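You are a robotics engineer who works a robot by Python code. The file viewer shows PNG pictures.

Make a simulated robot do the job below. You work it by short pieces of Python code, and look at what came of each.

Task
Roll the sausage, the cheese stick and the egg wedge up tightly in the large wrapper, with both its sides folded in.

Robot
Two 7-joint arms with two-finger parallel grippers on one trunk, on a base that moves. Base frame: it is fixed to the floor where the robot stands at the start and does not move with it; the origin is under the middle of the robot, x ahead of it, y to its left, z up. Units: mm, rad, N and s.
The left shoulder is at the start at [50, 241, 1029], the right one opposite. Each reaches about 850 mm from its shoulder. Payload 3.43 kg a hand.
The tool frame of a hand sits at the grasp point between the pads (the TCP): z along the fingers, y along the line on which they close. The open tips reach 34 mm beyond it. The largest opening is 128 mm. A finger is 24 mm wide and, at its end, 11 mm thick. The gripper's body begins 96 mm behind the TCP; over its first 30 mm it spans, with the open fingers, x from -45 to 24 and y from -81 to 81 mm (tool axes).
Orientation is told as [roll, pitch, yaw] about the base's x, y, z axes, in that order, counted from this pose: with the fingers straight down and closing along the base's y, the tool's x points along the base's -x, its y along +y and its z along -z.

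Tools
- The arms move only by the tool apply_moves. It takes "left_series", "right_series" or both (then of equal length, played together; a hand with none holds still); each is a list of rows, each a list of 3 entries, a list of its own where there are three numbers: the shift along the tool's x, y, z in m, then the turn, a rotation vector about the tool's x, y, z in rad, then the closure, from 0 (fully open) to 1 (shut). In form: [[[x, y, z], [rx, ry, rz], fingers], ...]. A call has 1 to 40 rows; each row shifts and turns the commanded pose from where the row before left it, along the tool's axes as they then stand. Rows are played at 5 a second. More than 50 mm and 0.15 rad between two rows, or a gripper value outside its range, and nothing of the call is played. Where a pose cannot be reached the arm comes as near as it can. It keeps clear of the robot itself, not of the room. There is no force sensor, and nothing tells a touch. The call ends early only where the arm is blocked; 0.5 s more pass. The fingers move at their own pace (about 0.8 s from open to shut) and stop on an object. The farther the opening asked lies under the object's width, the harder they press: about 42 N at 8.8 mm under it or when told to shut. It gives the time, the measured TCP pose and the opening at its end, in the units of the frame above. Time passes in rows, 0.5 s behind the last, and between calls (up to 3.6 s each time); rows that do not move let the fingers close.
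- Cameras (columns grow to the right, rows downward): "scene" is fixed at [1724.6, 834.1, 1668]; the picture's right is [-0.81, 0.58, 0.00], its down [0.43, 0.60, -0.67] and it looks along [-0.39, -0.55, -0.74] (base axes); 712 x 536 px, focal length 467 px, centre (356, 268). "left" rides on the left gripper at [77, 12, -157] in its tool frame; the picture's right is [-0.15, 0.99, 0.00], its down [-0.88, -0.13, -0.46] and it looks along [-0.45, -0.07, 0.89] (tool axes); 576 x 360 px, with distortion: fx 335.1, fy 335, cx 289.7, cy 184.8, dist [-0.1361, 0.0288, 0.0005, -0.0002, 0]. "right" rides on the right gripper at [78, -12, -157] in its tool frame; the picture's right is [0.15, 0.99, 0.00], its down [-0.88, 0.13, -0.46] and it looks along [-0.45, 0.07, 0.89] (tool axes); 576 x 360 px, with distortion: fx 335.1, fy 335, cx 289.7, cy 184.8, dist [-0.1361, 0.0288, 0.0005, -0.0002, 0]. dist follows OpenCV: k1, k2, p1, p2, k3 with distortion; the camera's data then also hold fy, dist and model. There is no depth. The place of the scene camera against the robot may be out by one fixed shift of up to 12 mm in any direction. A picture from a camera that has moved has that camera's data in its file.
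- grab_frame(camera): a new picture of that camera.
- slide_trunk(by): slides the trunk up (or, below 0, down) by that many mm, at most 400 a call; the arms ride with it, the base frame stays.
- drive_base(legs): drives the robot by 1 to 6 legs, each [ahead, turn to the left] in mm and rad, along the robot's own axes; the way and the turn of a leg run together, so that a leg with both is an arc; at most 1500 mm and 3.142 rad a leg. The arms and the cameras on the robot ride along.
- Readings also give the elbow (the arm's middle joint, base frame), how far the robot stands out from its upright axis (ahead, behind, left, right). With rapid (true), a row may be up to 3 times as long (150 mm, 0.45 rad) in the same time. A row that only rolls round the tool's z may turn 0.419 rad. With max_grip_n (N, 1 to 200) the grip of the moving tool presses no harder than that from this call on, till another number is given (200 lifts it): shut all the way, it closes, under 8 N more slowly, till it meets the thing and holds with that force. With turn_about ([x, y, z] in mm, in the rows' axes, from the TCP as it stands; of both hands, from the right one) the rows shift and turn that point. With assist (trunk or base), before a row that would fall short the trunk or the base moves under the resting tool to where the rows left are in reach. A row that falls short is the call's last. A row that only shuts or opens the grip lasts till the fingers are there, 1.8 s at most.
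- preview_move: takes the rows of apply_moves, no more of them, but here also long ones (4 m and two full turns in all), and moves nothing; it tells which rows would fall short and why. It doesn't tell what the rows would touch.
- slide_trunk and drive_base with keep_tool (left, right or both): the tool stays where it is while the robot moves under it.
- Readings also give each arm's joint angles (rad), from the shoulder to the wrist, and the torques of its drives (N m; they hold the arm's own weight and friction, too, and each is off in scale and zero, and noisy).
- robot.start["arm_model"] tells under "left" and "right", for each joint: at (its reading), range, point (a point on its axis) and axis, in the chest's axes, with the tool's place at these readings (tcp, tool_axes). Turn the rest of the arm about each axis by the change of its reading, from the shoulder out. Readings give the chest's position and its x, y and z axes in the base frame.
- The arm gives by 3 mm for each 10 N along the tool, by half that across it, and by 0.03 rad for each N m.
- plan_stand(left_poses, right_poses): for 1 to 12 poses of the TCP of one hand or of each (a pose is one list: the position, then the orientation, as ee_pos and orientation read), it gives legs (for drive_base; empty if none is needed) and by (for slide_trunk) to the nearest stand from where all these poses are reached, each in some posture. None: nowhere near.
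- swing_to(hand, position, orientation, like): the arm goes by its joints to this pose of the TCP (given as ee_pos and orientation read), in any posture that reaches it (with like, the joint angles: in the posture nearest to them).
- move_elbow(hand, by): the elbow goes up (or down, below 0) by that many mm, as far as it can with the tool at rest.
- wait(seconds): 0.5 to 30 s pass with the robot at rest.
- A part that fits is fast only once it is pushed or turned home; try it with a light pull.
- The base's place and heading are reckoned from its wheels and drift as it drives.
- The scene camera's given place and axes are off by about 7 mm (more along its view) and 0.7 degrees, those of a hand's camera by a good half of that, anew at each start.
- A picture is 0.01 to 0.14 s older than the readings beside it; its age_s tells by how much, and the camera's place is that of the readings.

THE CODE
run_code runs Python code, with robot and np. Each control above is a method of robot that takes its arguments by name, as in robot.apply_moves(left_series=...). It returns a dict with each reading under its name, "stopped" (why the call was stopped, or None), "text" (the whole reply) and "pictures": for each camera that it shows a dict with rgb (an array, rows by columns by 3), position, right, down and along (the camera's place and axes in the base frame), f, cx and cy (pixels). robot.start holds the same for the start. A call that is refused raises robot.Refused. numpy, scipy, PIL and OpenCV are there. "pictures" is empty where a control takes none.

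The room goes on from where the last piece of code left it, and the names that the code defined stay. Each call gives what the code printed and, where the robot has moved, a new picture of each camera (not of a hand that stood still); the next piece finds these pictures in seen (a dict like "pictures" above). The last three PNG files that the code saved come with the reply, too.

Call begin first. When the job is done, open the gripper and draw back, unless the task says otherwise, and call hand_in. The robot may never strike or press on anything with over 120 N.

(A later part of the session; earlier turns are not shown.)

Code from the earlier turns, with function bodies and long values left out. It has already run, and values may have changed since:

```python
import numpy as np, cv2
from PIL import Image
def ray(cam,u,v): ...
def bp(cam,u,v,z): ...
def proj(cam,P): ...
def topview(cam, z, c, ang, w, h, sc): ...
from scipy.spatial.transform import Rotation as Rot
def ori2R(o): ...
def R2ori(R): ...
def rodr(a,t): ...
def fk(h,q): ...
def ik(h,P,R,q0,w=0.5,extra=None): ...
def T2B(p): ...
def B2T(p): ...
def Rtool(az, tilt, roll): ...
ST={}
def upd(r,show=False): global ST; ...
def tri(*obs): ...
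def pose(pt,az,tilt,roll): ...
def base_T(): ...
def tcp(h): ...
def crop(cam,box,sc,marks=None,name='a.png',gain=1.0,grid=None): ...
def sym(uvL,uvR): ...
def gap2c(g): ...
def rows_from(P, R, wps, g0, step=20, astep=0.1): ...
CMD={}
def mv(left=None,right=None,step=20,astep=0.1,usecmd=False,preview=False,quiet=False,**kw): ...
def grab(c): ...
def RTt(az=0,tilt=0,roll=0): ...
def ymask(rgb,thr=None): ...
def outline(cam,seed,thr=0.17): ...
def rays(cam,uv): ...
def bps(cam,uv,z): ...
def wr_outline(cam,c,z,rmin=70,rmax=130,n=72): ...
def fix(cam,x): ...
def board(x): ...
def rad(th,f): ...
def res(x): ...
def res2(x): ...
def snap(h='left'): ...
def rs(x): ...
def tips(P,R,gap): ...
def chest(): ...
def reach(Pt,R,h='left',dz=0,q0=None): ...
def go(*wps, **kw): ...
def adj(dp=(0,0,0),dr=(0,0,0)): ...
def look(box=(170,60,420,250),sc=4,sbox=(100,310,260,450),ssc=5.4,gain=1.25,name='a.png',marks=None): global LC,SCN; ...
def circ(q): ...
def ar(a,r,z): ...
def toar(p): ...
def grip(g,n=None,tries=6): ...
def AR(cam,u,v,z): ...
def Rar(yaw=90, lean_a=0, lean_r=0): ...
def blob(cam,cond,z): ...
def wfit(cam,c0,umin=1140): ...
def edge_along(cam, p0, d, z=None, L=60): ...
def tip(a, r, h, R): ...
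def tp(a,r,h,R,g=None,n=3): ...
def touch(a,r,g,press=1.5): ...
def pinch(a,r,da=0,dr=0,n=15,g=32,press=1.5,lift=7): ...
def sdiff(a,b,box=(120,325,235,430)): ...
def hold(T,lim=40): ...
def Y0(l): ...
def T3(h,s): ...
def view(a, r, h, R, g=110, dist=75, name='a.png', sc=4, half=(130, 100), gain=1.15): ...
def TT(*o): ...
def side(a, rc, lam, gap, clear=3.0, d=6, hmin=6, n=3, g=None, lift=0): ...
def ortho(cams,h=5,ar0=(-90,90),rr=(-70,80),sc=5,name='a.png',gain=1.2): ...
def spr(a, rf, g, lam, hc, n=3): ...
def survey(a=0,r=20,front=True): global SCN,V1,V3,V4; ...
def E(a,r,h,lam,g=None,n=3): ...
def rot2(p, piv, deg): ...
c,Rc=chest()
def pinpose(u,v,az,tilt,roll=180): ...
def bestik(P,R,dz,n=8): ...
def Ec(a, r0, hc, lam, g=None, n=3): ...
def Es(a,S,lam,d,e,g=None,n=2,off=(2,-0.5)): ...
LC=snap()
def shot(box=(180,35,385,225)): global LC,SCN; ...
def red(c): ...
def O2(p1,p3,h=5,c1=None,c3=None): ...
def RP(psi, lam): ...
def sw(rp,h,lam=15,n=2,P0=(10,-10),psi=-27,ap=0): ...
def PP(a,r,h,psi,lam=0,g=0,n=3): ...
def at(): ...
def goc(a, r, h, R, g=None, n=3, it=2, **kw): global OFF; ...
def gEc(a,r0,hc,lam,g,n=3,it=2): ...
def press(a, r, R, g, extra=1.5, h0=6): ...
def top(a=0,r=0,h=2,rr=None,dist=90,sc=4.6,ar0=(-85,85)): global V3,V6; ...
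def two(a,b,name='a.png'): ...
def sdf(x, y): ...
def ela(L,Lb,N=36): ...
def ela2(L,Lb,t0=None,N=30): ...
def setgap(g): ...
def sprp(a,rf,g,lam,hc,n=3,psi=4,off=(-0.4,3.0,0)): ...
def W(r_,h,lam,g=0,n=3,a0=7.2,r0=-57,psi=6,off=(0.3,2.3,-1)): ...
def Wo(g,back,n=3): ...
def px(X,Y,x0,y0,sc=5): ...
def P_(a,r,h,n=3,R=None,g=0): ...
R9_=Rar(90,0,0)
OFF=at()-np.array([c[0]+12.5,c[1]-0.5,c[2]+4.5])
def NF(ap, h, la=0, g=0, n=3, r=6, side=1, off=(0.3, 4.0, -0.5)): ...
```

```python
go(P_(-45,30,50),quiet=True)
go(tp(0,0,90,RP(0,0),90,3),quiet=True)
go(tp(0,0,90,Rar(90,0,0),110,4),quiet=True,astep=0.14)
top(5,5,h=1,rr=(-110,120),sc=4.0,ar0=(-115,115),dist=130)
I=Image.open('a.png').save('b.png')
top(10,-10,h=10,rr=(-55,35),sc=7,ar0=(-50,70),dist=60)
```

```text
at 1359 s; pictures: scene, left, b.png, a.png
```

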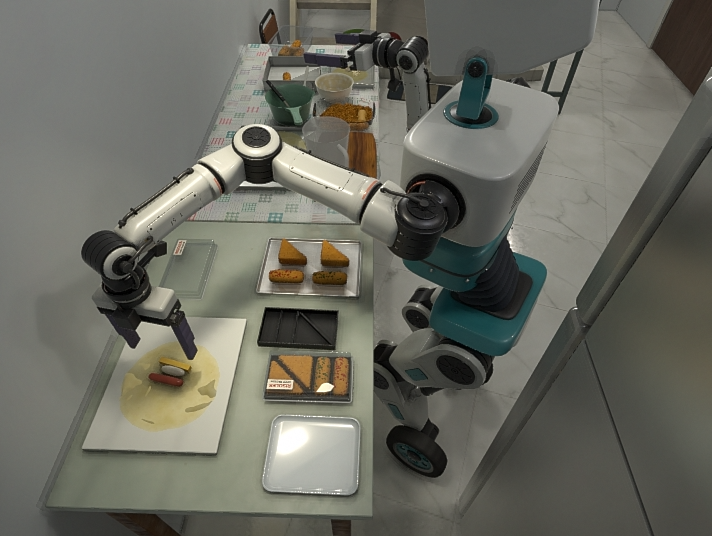

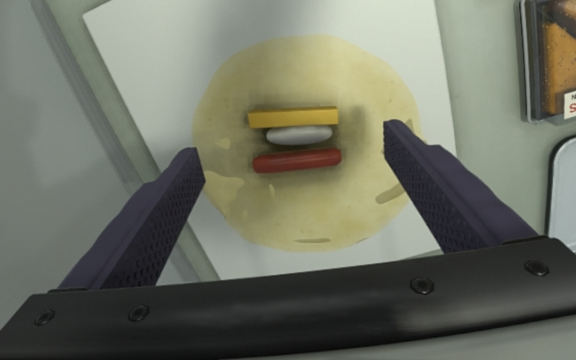

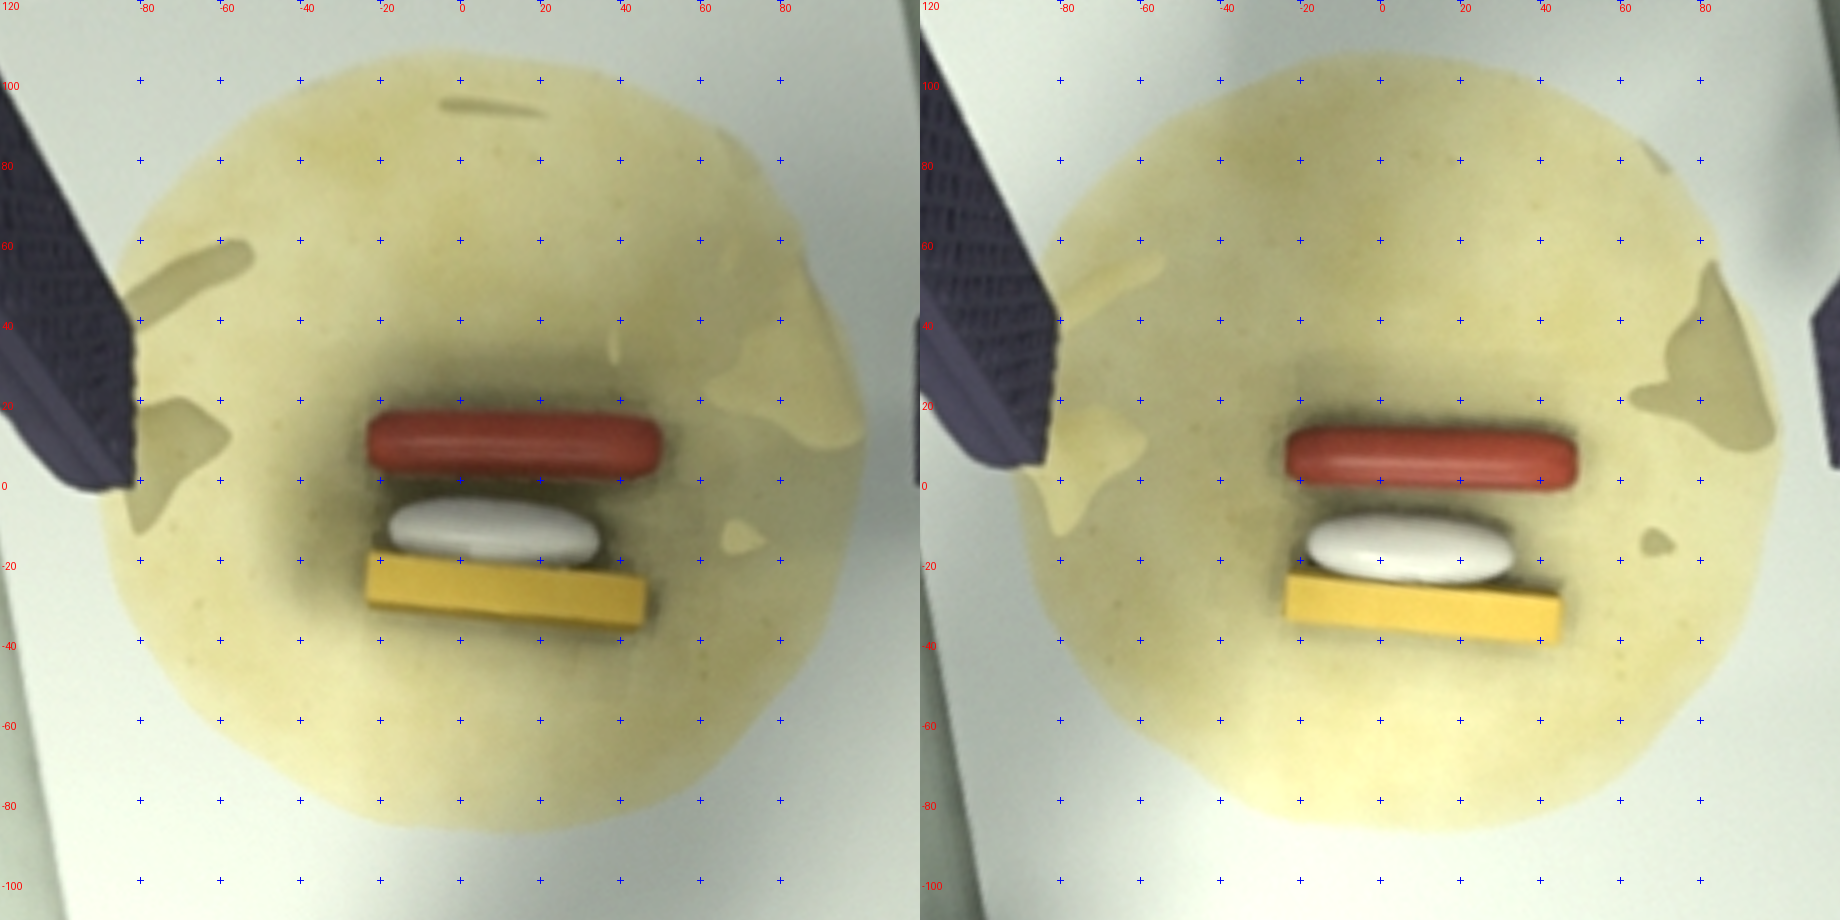

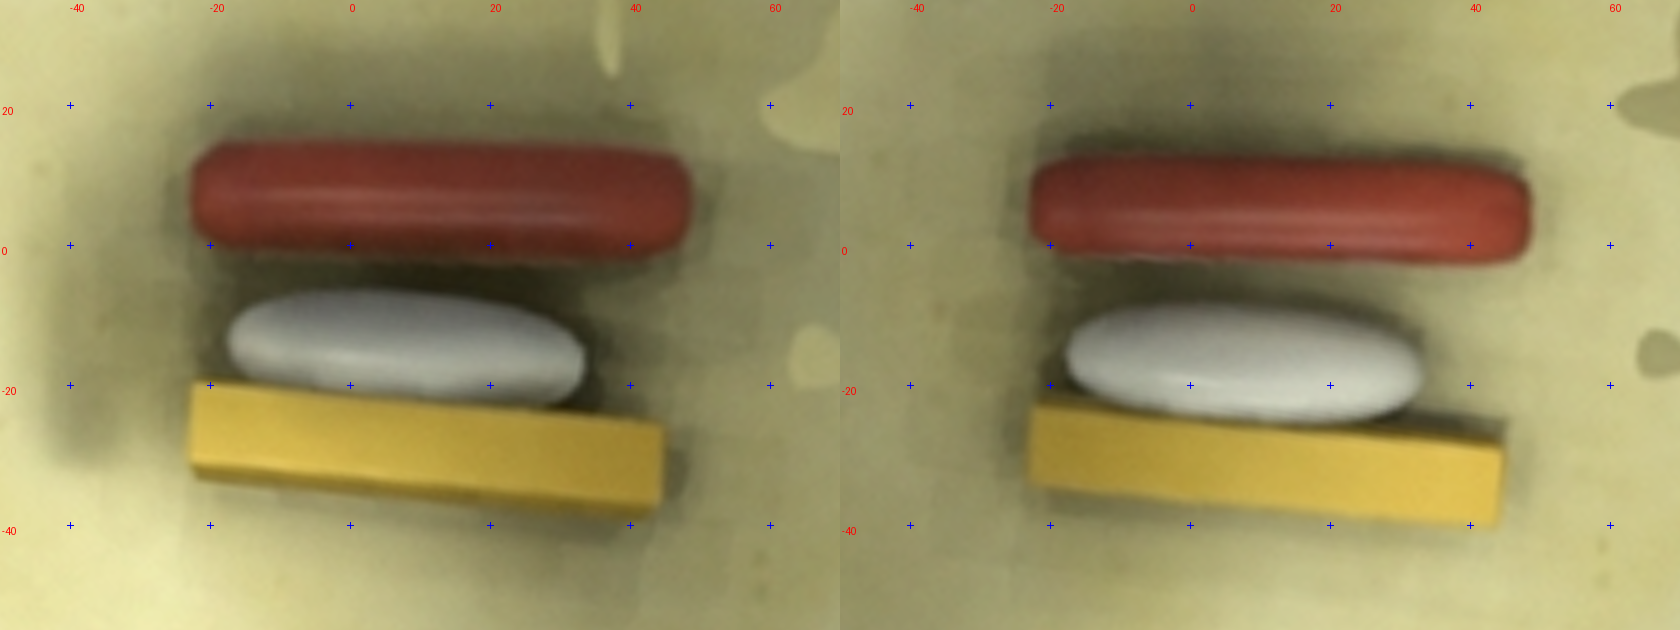

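```python
def settle_to(target,R,g,tol=0.5,n=6,lim=1.5):
    # creep down to a target height without overshoot
    global OFF
    for i in range(n):
        p=at()
        if p[2]<target[2]+tol: break
        CMD[:2]+=0.5*(np.array(target[:2])-p[:2]);CMD[2]-=min(lim,p[2]-target[2])
        go(tp(*CMD,R,g,2),quiet=True)
    print('settled',at())
Rs=Rar(89,0,0)
go(tp(13,7,45,Rs,86,4),quiet=True)
setgap(84)
goc(13,7,24,Rs,84,n=3)
goc(13,7,4.5,Rs,84,n=4,it=1)
look(box=(170,60,420,240))
```

```text
gap set 83.7
at [14.   8.3 23.6] off [ 1.5  4.1 -1. ] gap 83.7
at [13.6  6.8  5.1] off [ 2.1  3.9 -0.4] gap 83.7
at 1364 s; pictures: scene, left, a.png
```

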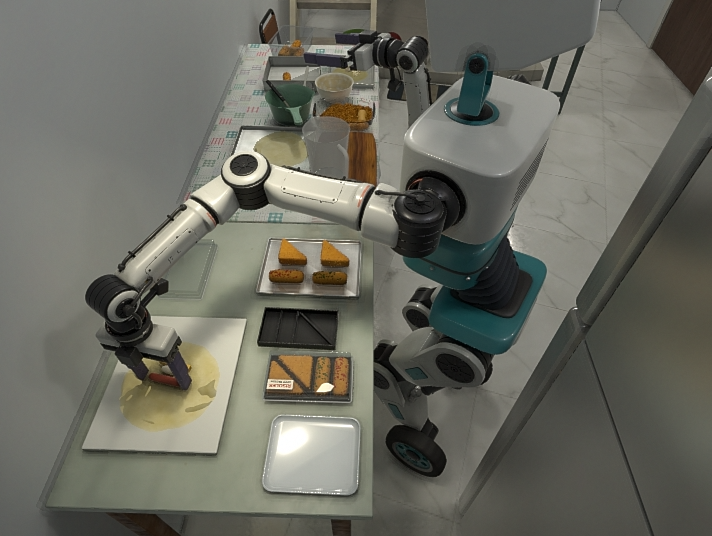

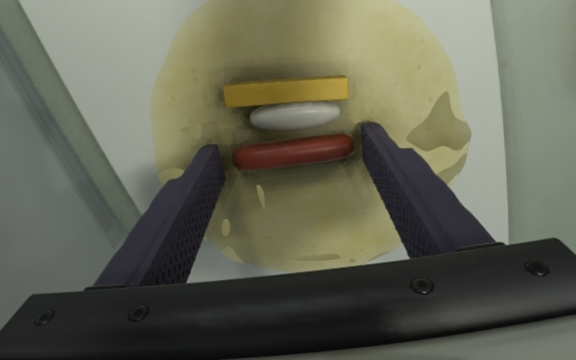

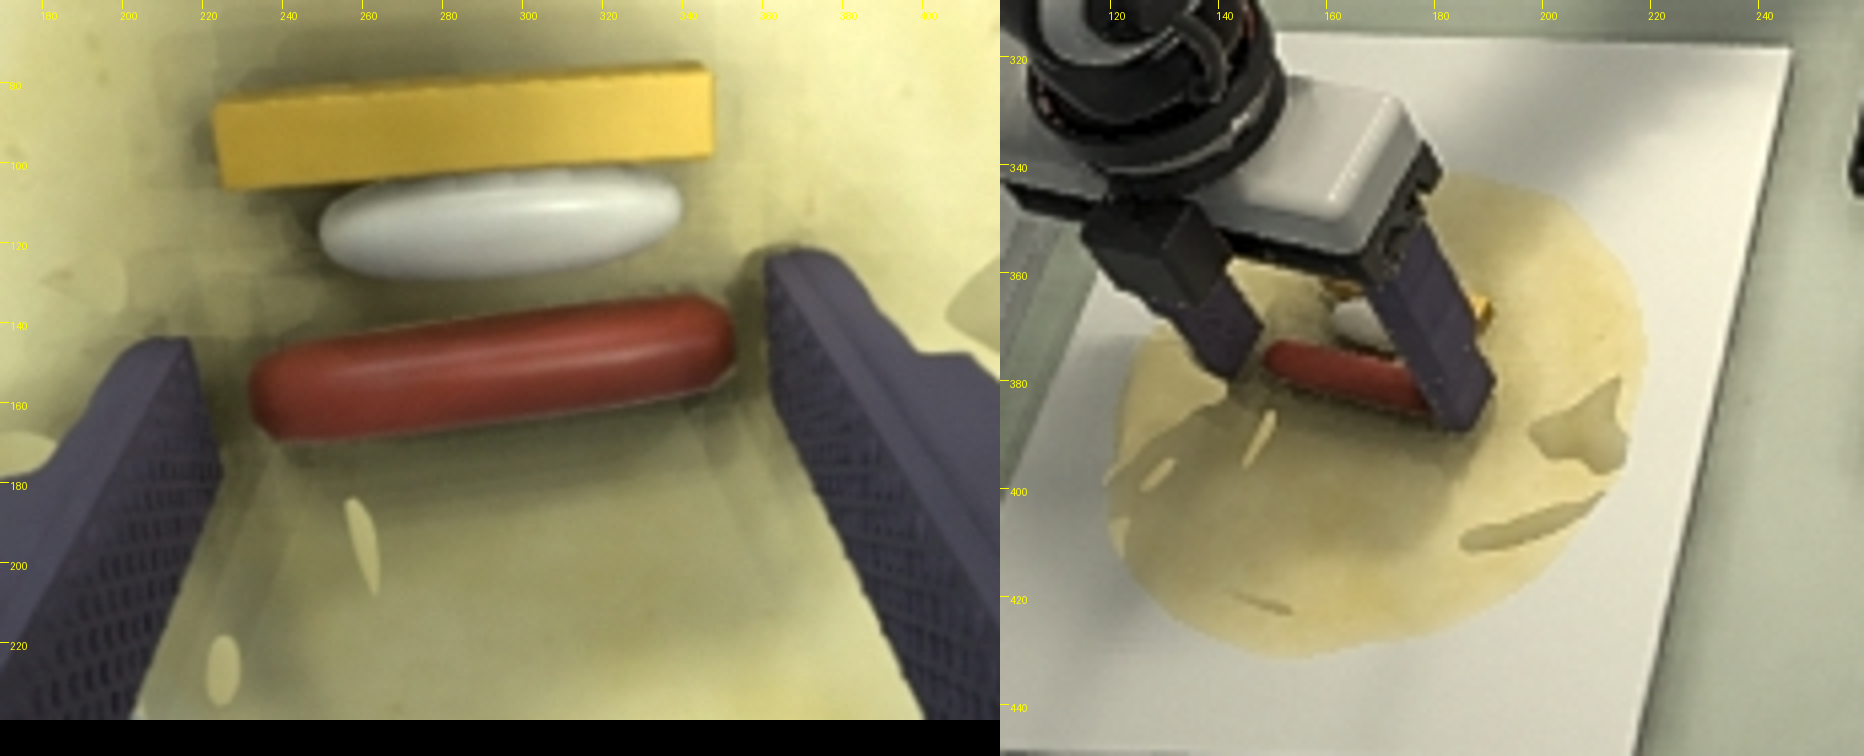

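```python
grip(0,5,tries=12);p0=at();print(p0)
c=p0-OFF
go(tp(c[0],c[1],c[2]+6,Rs,0,3),quiet=True)
goc(3.5,16,p0[2]+5.5,R9_,0,n=4)
CMD=at()-OFF
settle_to([3.5,16,p0[2]+1.0],R9_,0)
print(ST['left_finger_gap'])
setgap(84)
go(tp(CMD[0],CMD[1],40,R9_,84,4),quiet=True)
Rc=Rar(84.5,0,0)
go(tp(10,-37,40,Rc,80,4),quiet=True)
goc(10,-37,24,Rc,80,n=3)
goc(10,-37,4.5,Rc,80,n=4,it=1)
look(box=(170,60,420,280))
```

```text
gap 71.2
[13.6  6.8  5. ]
at [ 3.3 15.7 10.1] off [ 1.3  5.  -0. ] gap 71.2
Traceback (most recent call last):
  File "code259", line 6, in <module>
    settle_to([3.5,16,p0[2]+1.0],R9_,0)
    ~~~~~~~~~^^^^^^^^^^^^^^^^^^^^^^^^^^
  File "code258", line 8, in settle_to
    go(tp(*CMD,R,g,2),quiet=True)
    ~~^^^^^^^^^^^^^^^^^^^^^^^^^^^
  File "code29", line 6, in go
    return mv(left=w,usecmd=True,**kw)
  File "code11", line 37, in mv
    for h in ser: CMD[h]=end[h][:2]
                  ~~~^^^
IndexError: only integers, slices (`:`), ellipsis (`...`), numpy.newaxis (`None`) and integer or boolean arrays are valid indices
at 1369 s; pictures: scene, left
```

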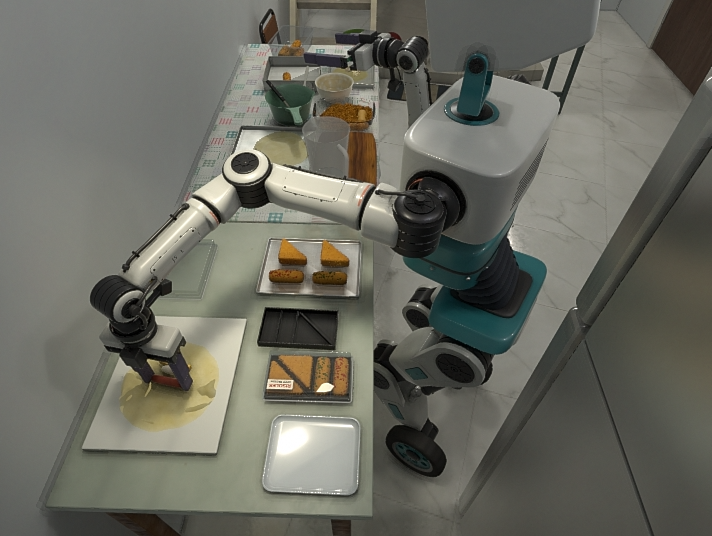

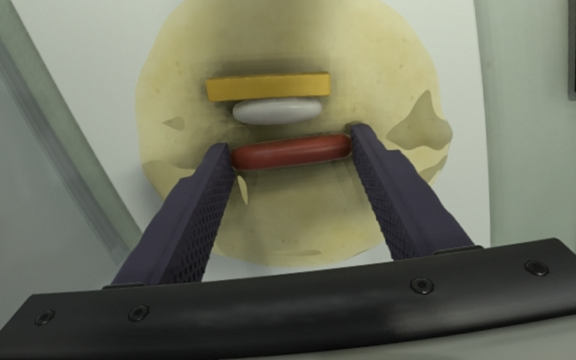

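```python
print(CMD,at())
```

```text
[ 2.1  10.83  8.6 ] [3.7 9.8 9. ]
at 1369 s; pictures: none, as the robot has not moved
```

```python
CMD={'left':tcp('left')};OFF=np.zeros(3)
def settle_to(target,R,g,tol=0.5,n=7,lim=1.5):
    global CC
    CC=at()-OFF
    for i in range(n):
        p=at()
        if p[2]<target[2]+tol: break
        CC[:2]+=0.5*(np.array(target[:2])-p[:2]);CC[2]-=min(lim,p[2]-target[2])
        go(tp(*CC,R,g,2),quiet=True)
    print('settled',at())
goc(3.5,16,10,R9_,0,n=4,it=3)
p,Rn=tcp('left');print(np.degrees(Rot.from_matrix(Rn@R9_.T).as_rotvec()))
settle_to([3.5,16,6.0],R9_,0)
print(ST['left_finger_gap'])
setgap(84)
go(tp(CC[0],CC[1],40,R9_,84,4),quiet=True)
Rc=Rar(84.5,0,0)
go(tp(10,-37,40,Rc,80,4),quiet=True)
goc(10,-37,24,Rc,80,n=3)
goc(10,-37,4.5,Rc,80,n=4,it=1)
look(box=(170,60,420,280))
```

```text
at [ 2.9 16.1  9.4] off [-1.   1.  -0.6] gap 71.2
[ 0.04  0.04 -0.08]
settled [ 1.5 16.7  6.4]
71.2
gap set 84.3
at [  9.3 -38.4  24.8] off [-2.2 -0.6 -1. ] gap 80.6
at [ 11.1 -34.7   4.9] off [-1.1  1.7 -0.6] gap 80.6
at 1379 s; pictures: scene, left, a.png
```

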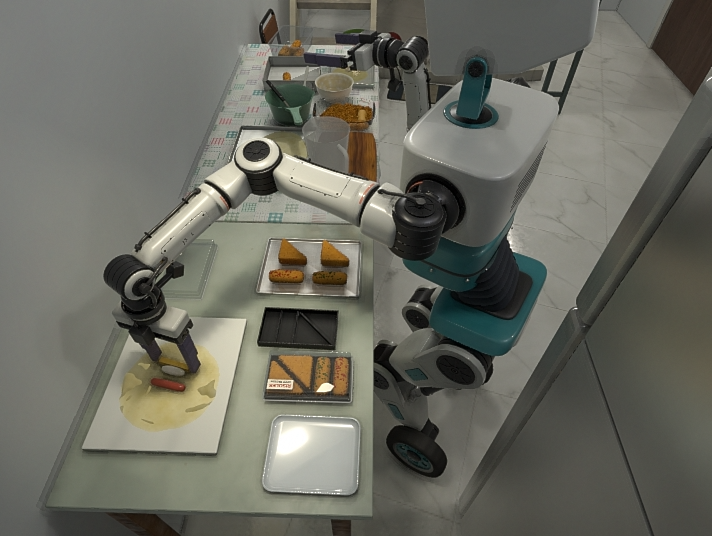

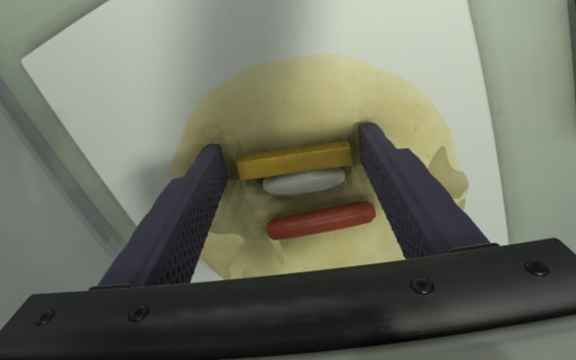

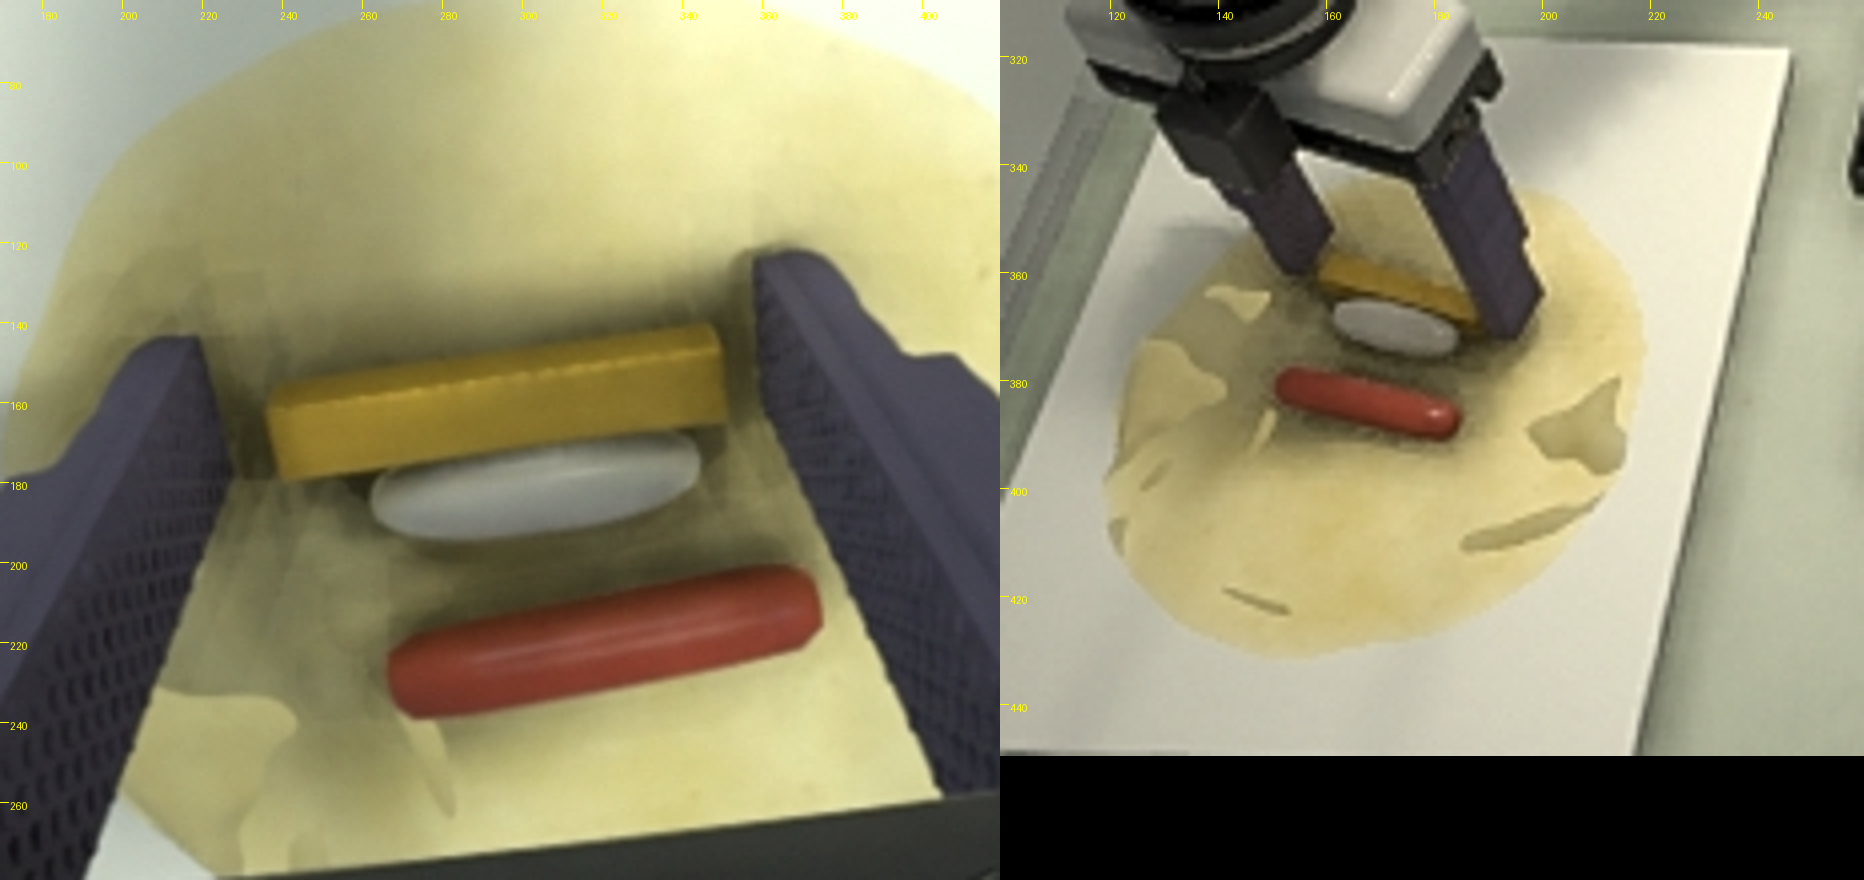

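```python
goc(11.5,-22,4.5,Rc,80,n=4,it=2)
grip(0,5,tries=12);p0=at();print(p0)
look(box=(170,60,420,280),name='b.png')
c=p0-OFF
go(tp(c[0],c[1]-1,c[2]+22,Rc,0,4),tp(3,44,c[2]+22,R9_,0,5),quiet=True)
goc(2.5,42,p0[2]+7,R9_,0,n=4)
look(box=(170,60,420,280))
```

```text
at [ 11.7 -21.9   4. ] off [-1.9  1.1 -1.2] gap 80.6
gap 67.5
[ 11.5 -21.8   4. ]
at [ 1.9 41.9 10.9] off [-1.3  0.6 -0.6] gap 67.5
at 1389 s; pictures: scene, left, b.png, a.png
```

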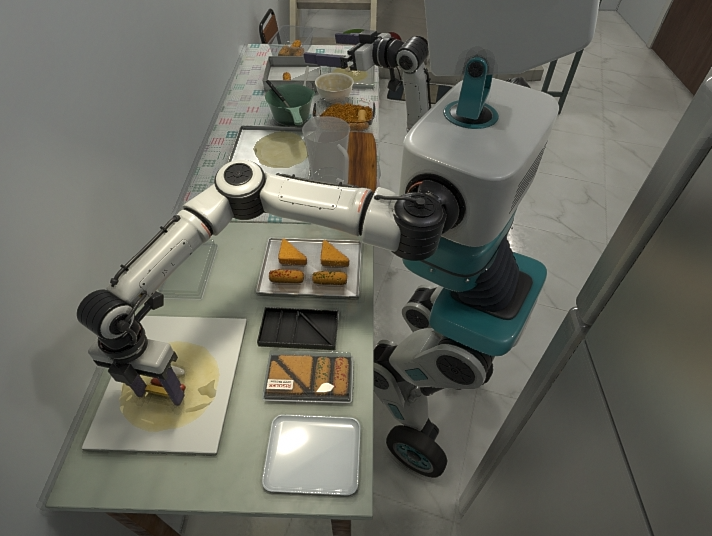

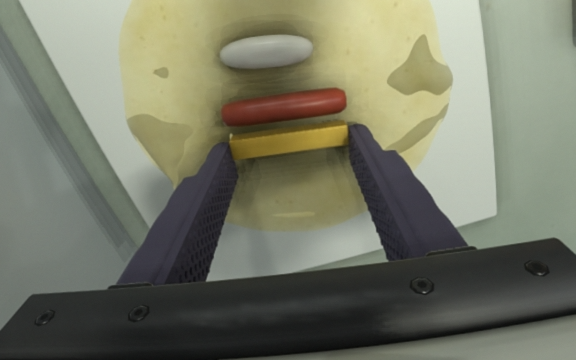

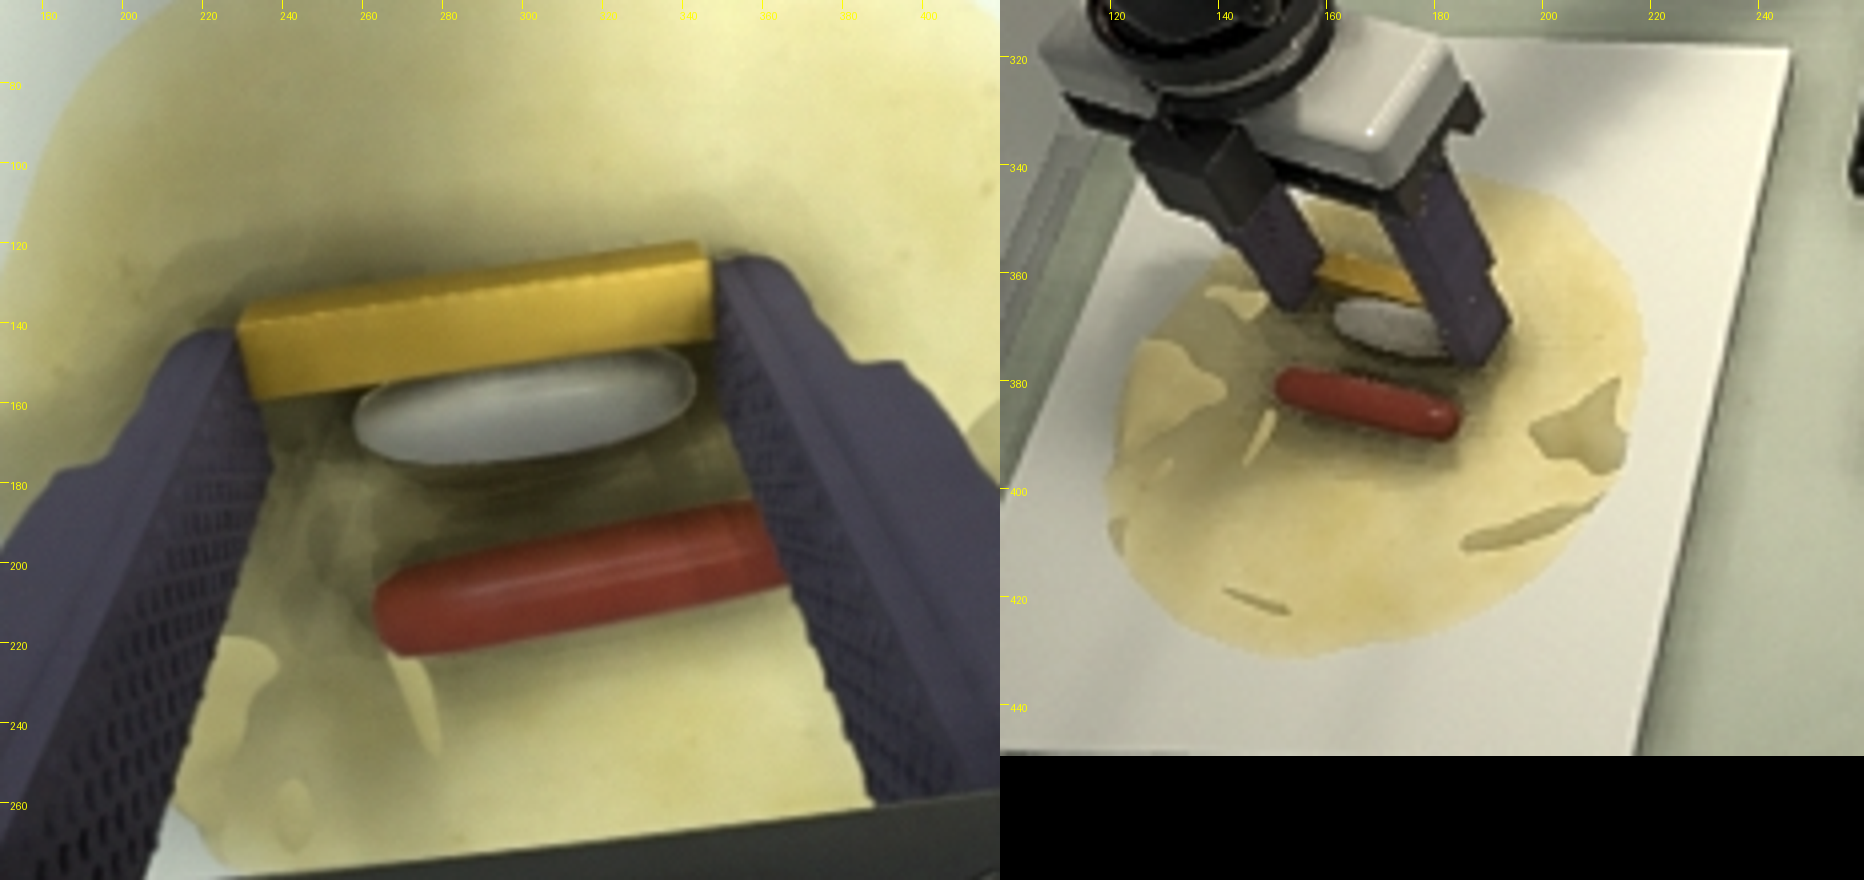

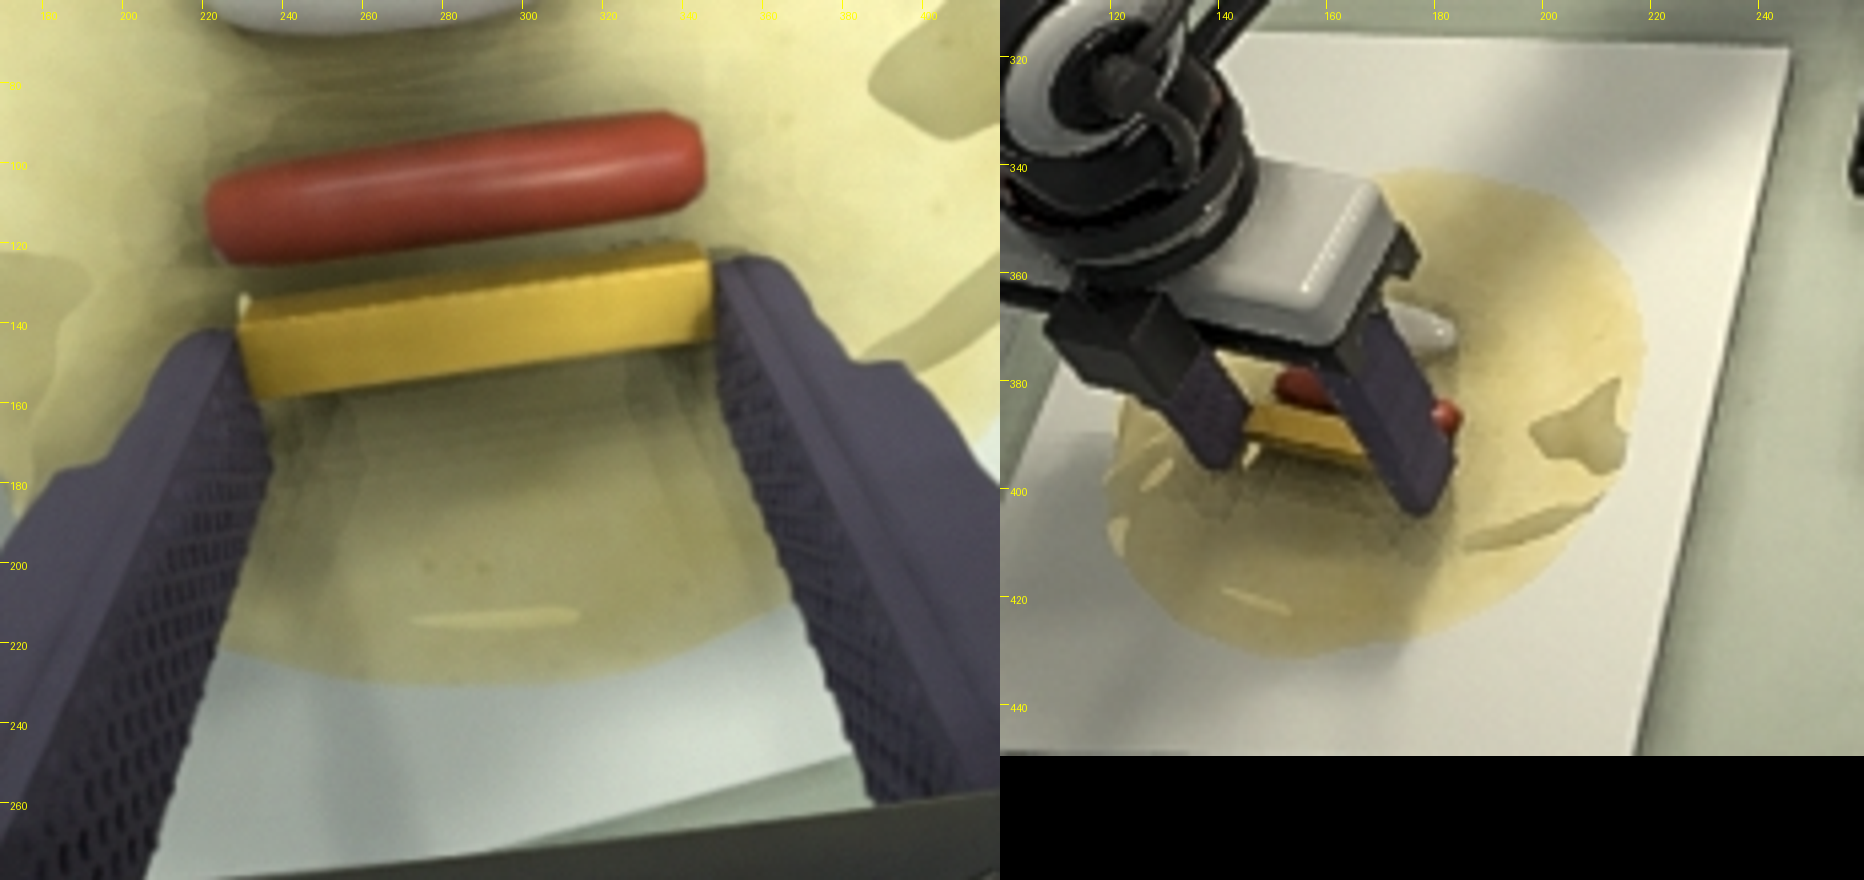

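```python
f=lambda X,Y,h: np.round(AR(LC,170+X/4-.5,60+Y/4-.5,793.2+h)[:2],1)
print('S ends',f(206,218,8.3),f(706,163,8.3))
print('S rear side',f(260,263,8.3),f(650,215,8.3),'front',f(260,168,8.3),f(650,112,8.3))
hC=12+6.9
print('C top front',f(238,322,hC),f(708,258,hC),'rear',f(252,400,hC),f(714,337,hC))
```

```text
S ends [40.8 13.8] [-31.3  16.7]
S rear side [34.5 21.7] [-22.7  23.1] front [31.4  7.9] [-24.2   8.4]
C top front [37.2 26.7] [-29.1  27.3] rear [37.9 38.6] [-29.  39.]
at 1389 s; pictures: none, as the robot has not moved
```

```python
Rq=Rar(89.3,0,0)
goc(2.2,38.5,8.5,Rq,0,n=3,it=2)
settle_to([2.2,38.1,5.0],Rq,0)
setgap(80)
go(tp(CC[0],CC[1]+3,45,Rq,80,4),quiet=True)
top(5,5,h=10,rr=(-40,50),sc=7,ar0=(-55,65),dist=60)
```

```text
at [ 2.8 38.1  9.1] off [-0.7  0.2  0. ] gap 67.5
settled [ 2.  38.3  5.3]
gap set 79.7
at 1395 s; pictures: scene, left, a.png
```

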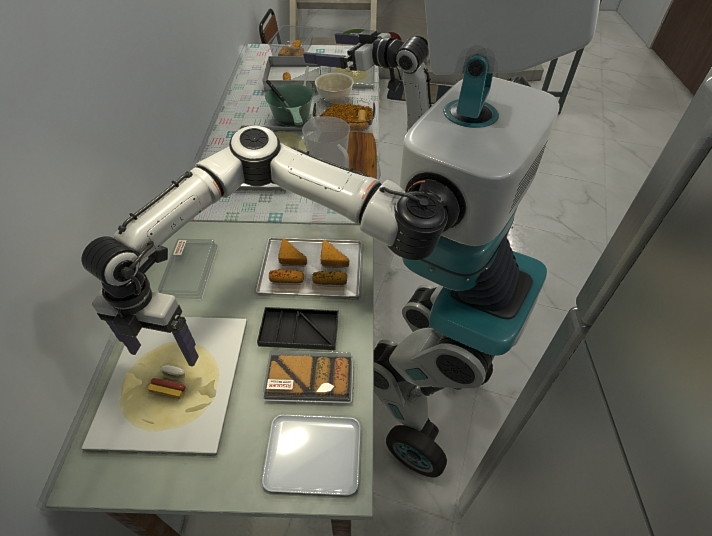

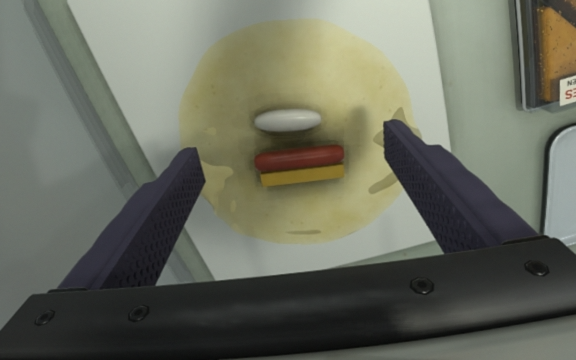

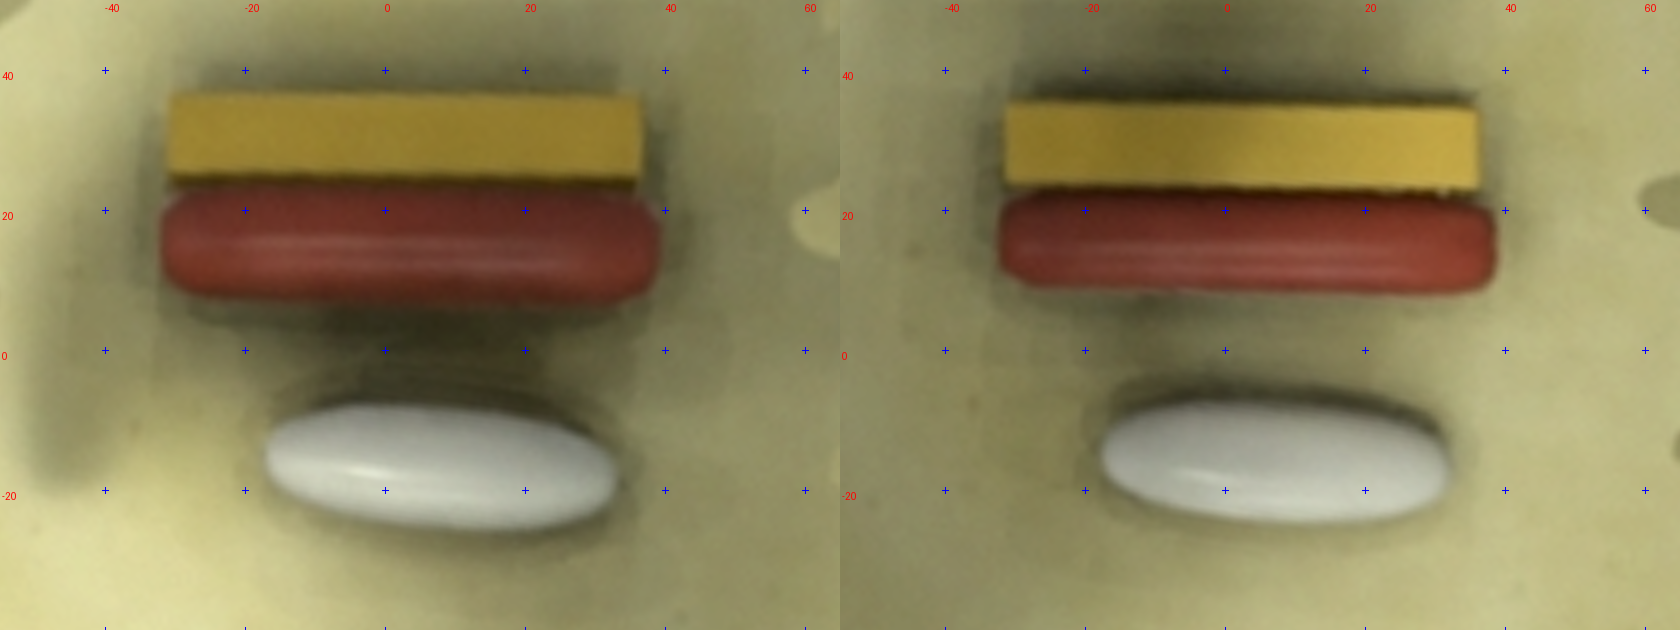

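```python
Re=RP(-3.5,0)
go(tp(7,-18,90,Rar(90,0,0),60,3),quiet=True)
go(tp(7,-18,90,Re,40,3),quiet=True,astep=0.14)
setgap(26)
goc(7.5,-18.3,24,Re,26,n=4)
goc(7.5,-18.3,9,Re,26,n=4)
settle_to([7.5,-18.0,6.3],Re,26)
look(box=(190,60,400,230),name='b.png')
go(tp(CC[0],CC[1]+1.2,CC[2],Re,20,3),quiet=True)
grip(0,4,tries=12);pe=at();print(pe)
c=pe-OFF
go(tp(c[0],c[1],c[2]+24,Re,0,4),quiet=True)
goc(3,27.3,pe[2]+18,RP(-0.5,0),0,n=5)
look(box=(190,60,400,230))
```

```text
gap set 25.9
at [  7.9 -17.5  24.1] off [-1.4  1.6 -0.9] gap 25.9
at [  6.3 -19.1   9.1] off [-1.8 -0.3 -1.2] gap 25.9
settled [  6.5 -18.6   6.2]
gap 15.3
[  6.7 -15.9   6.8]
at [ 1.9 27.5 24.8] off [-2.3  1.8 -1.2] gap 15.3
at 1411 s; pictures: scene, left, b.png, a.png
```

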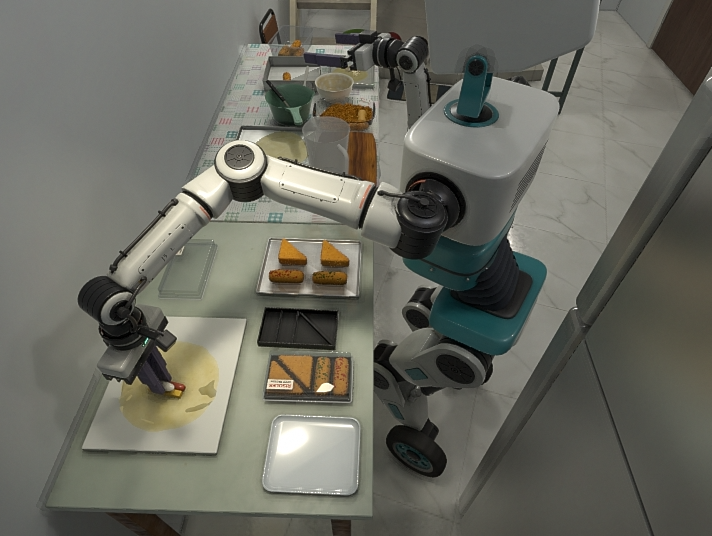

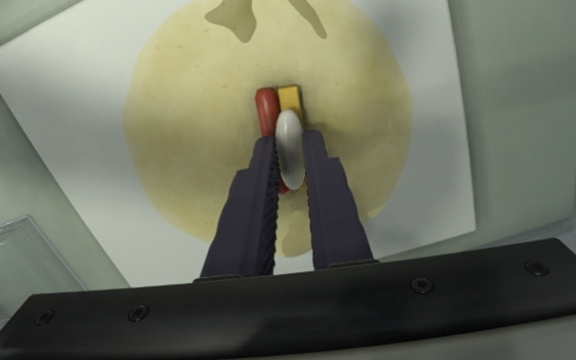

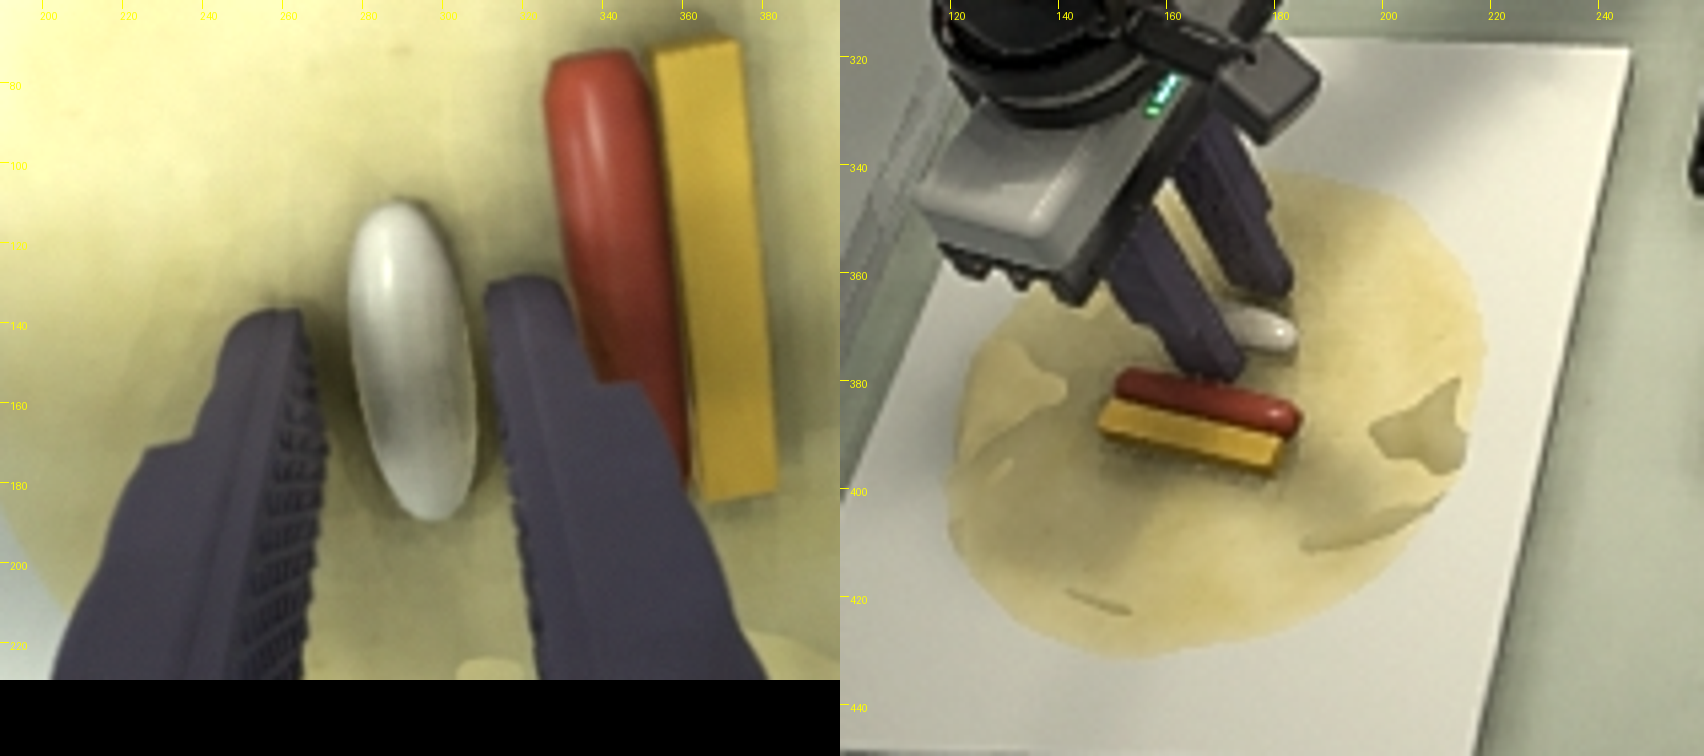

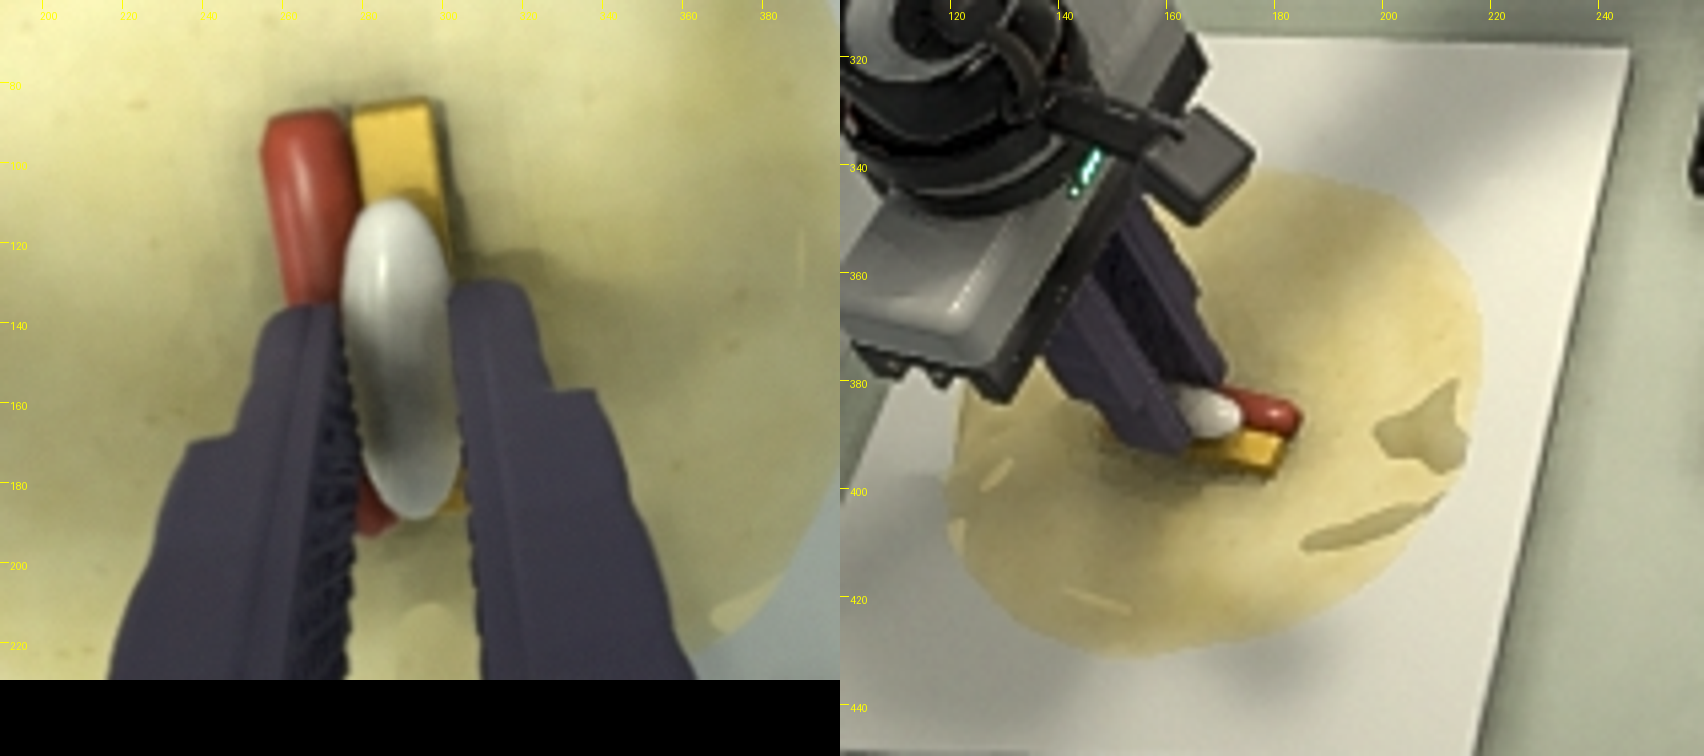

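```python
Rg=RP(-0.5,0)
settle_to([2.2,26.6,18.4],Rg,0,n=9)
grip(21,6,tries=4)
setgap(27)
go(tp(CC[0],CC[1],50,Rg,27,4),quiet=True)
go(tp(10,26,70,RP(0,0),70,3),quiet=True)
look(box=(170,20,420,200))
```

```text
settled [ 2.2 25.3 18.6]
gap 21.4
gap set 27.3
at 1418 s; pictures: scene, left, a.png
```

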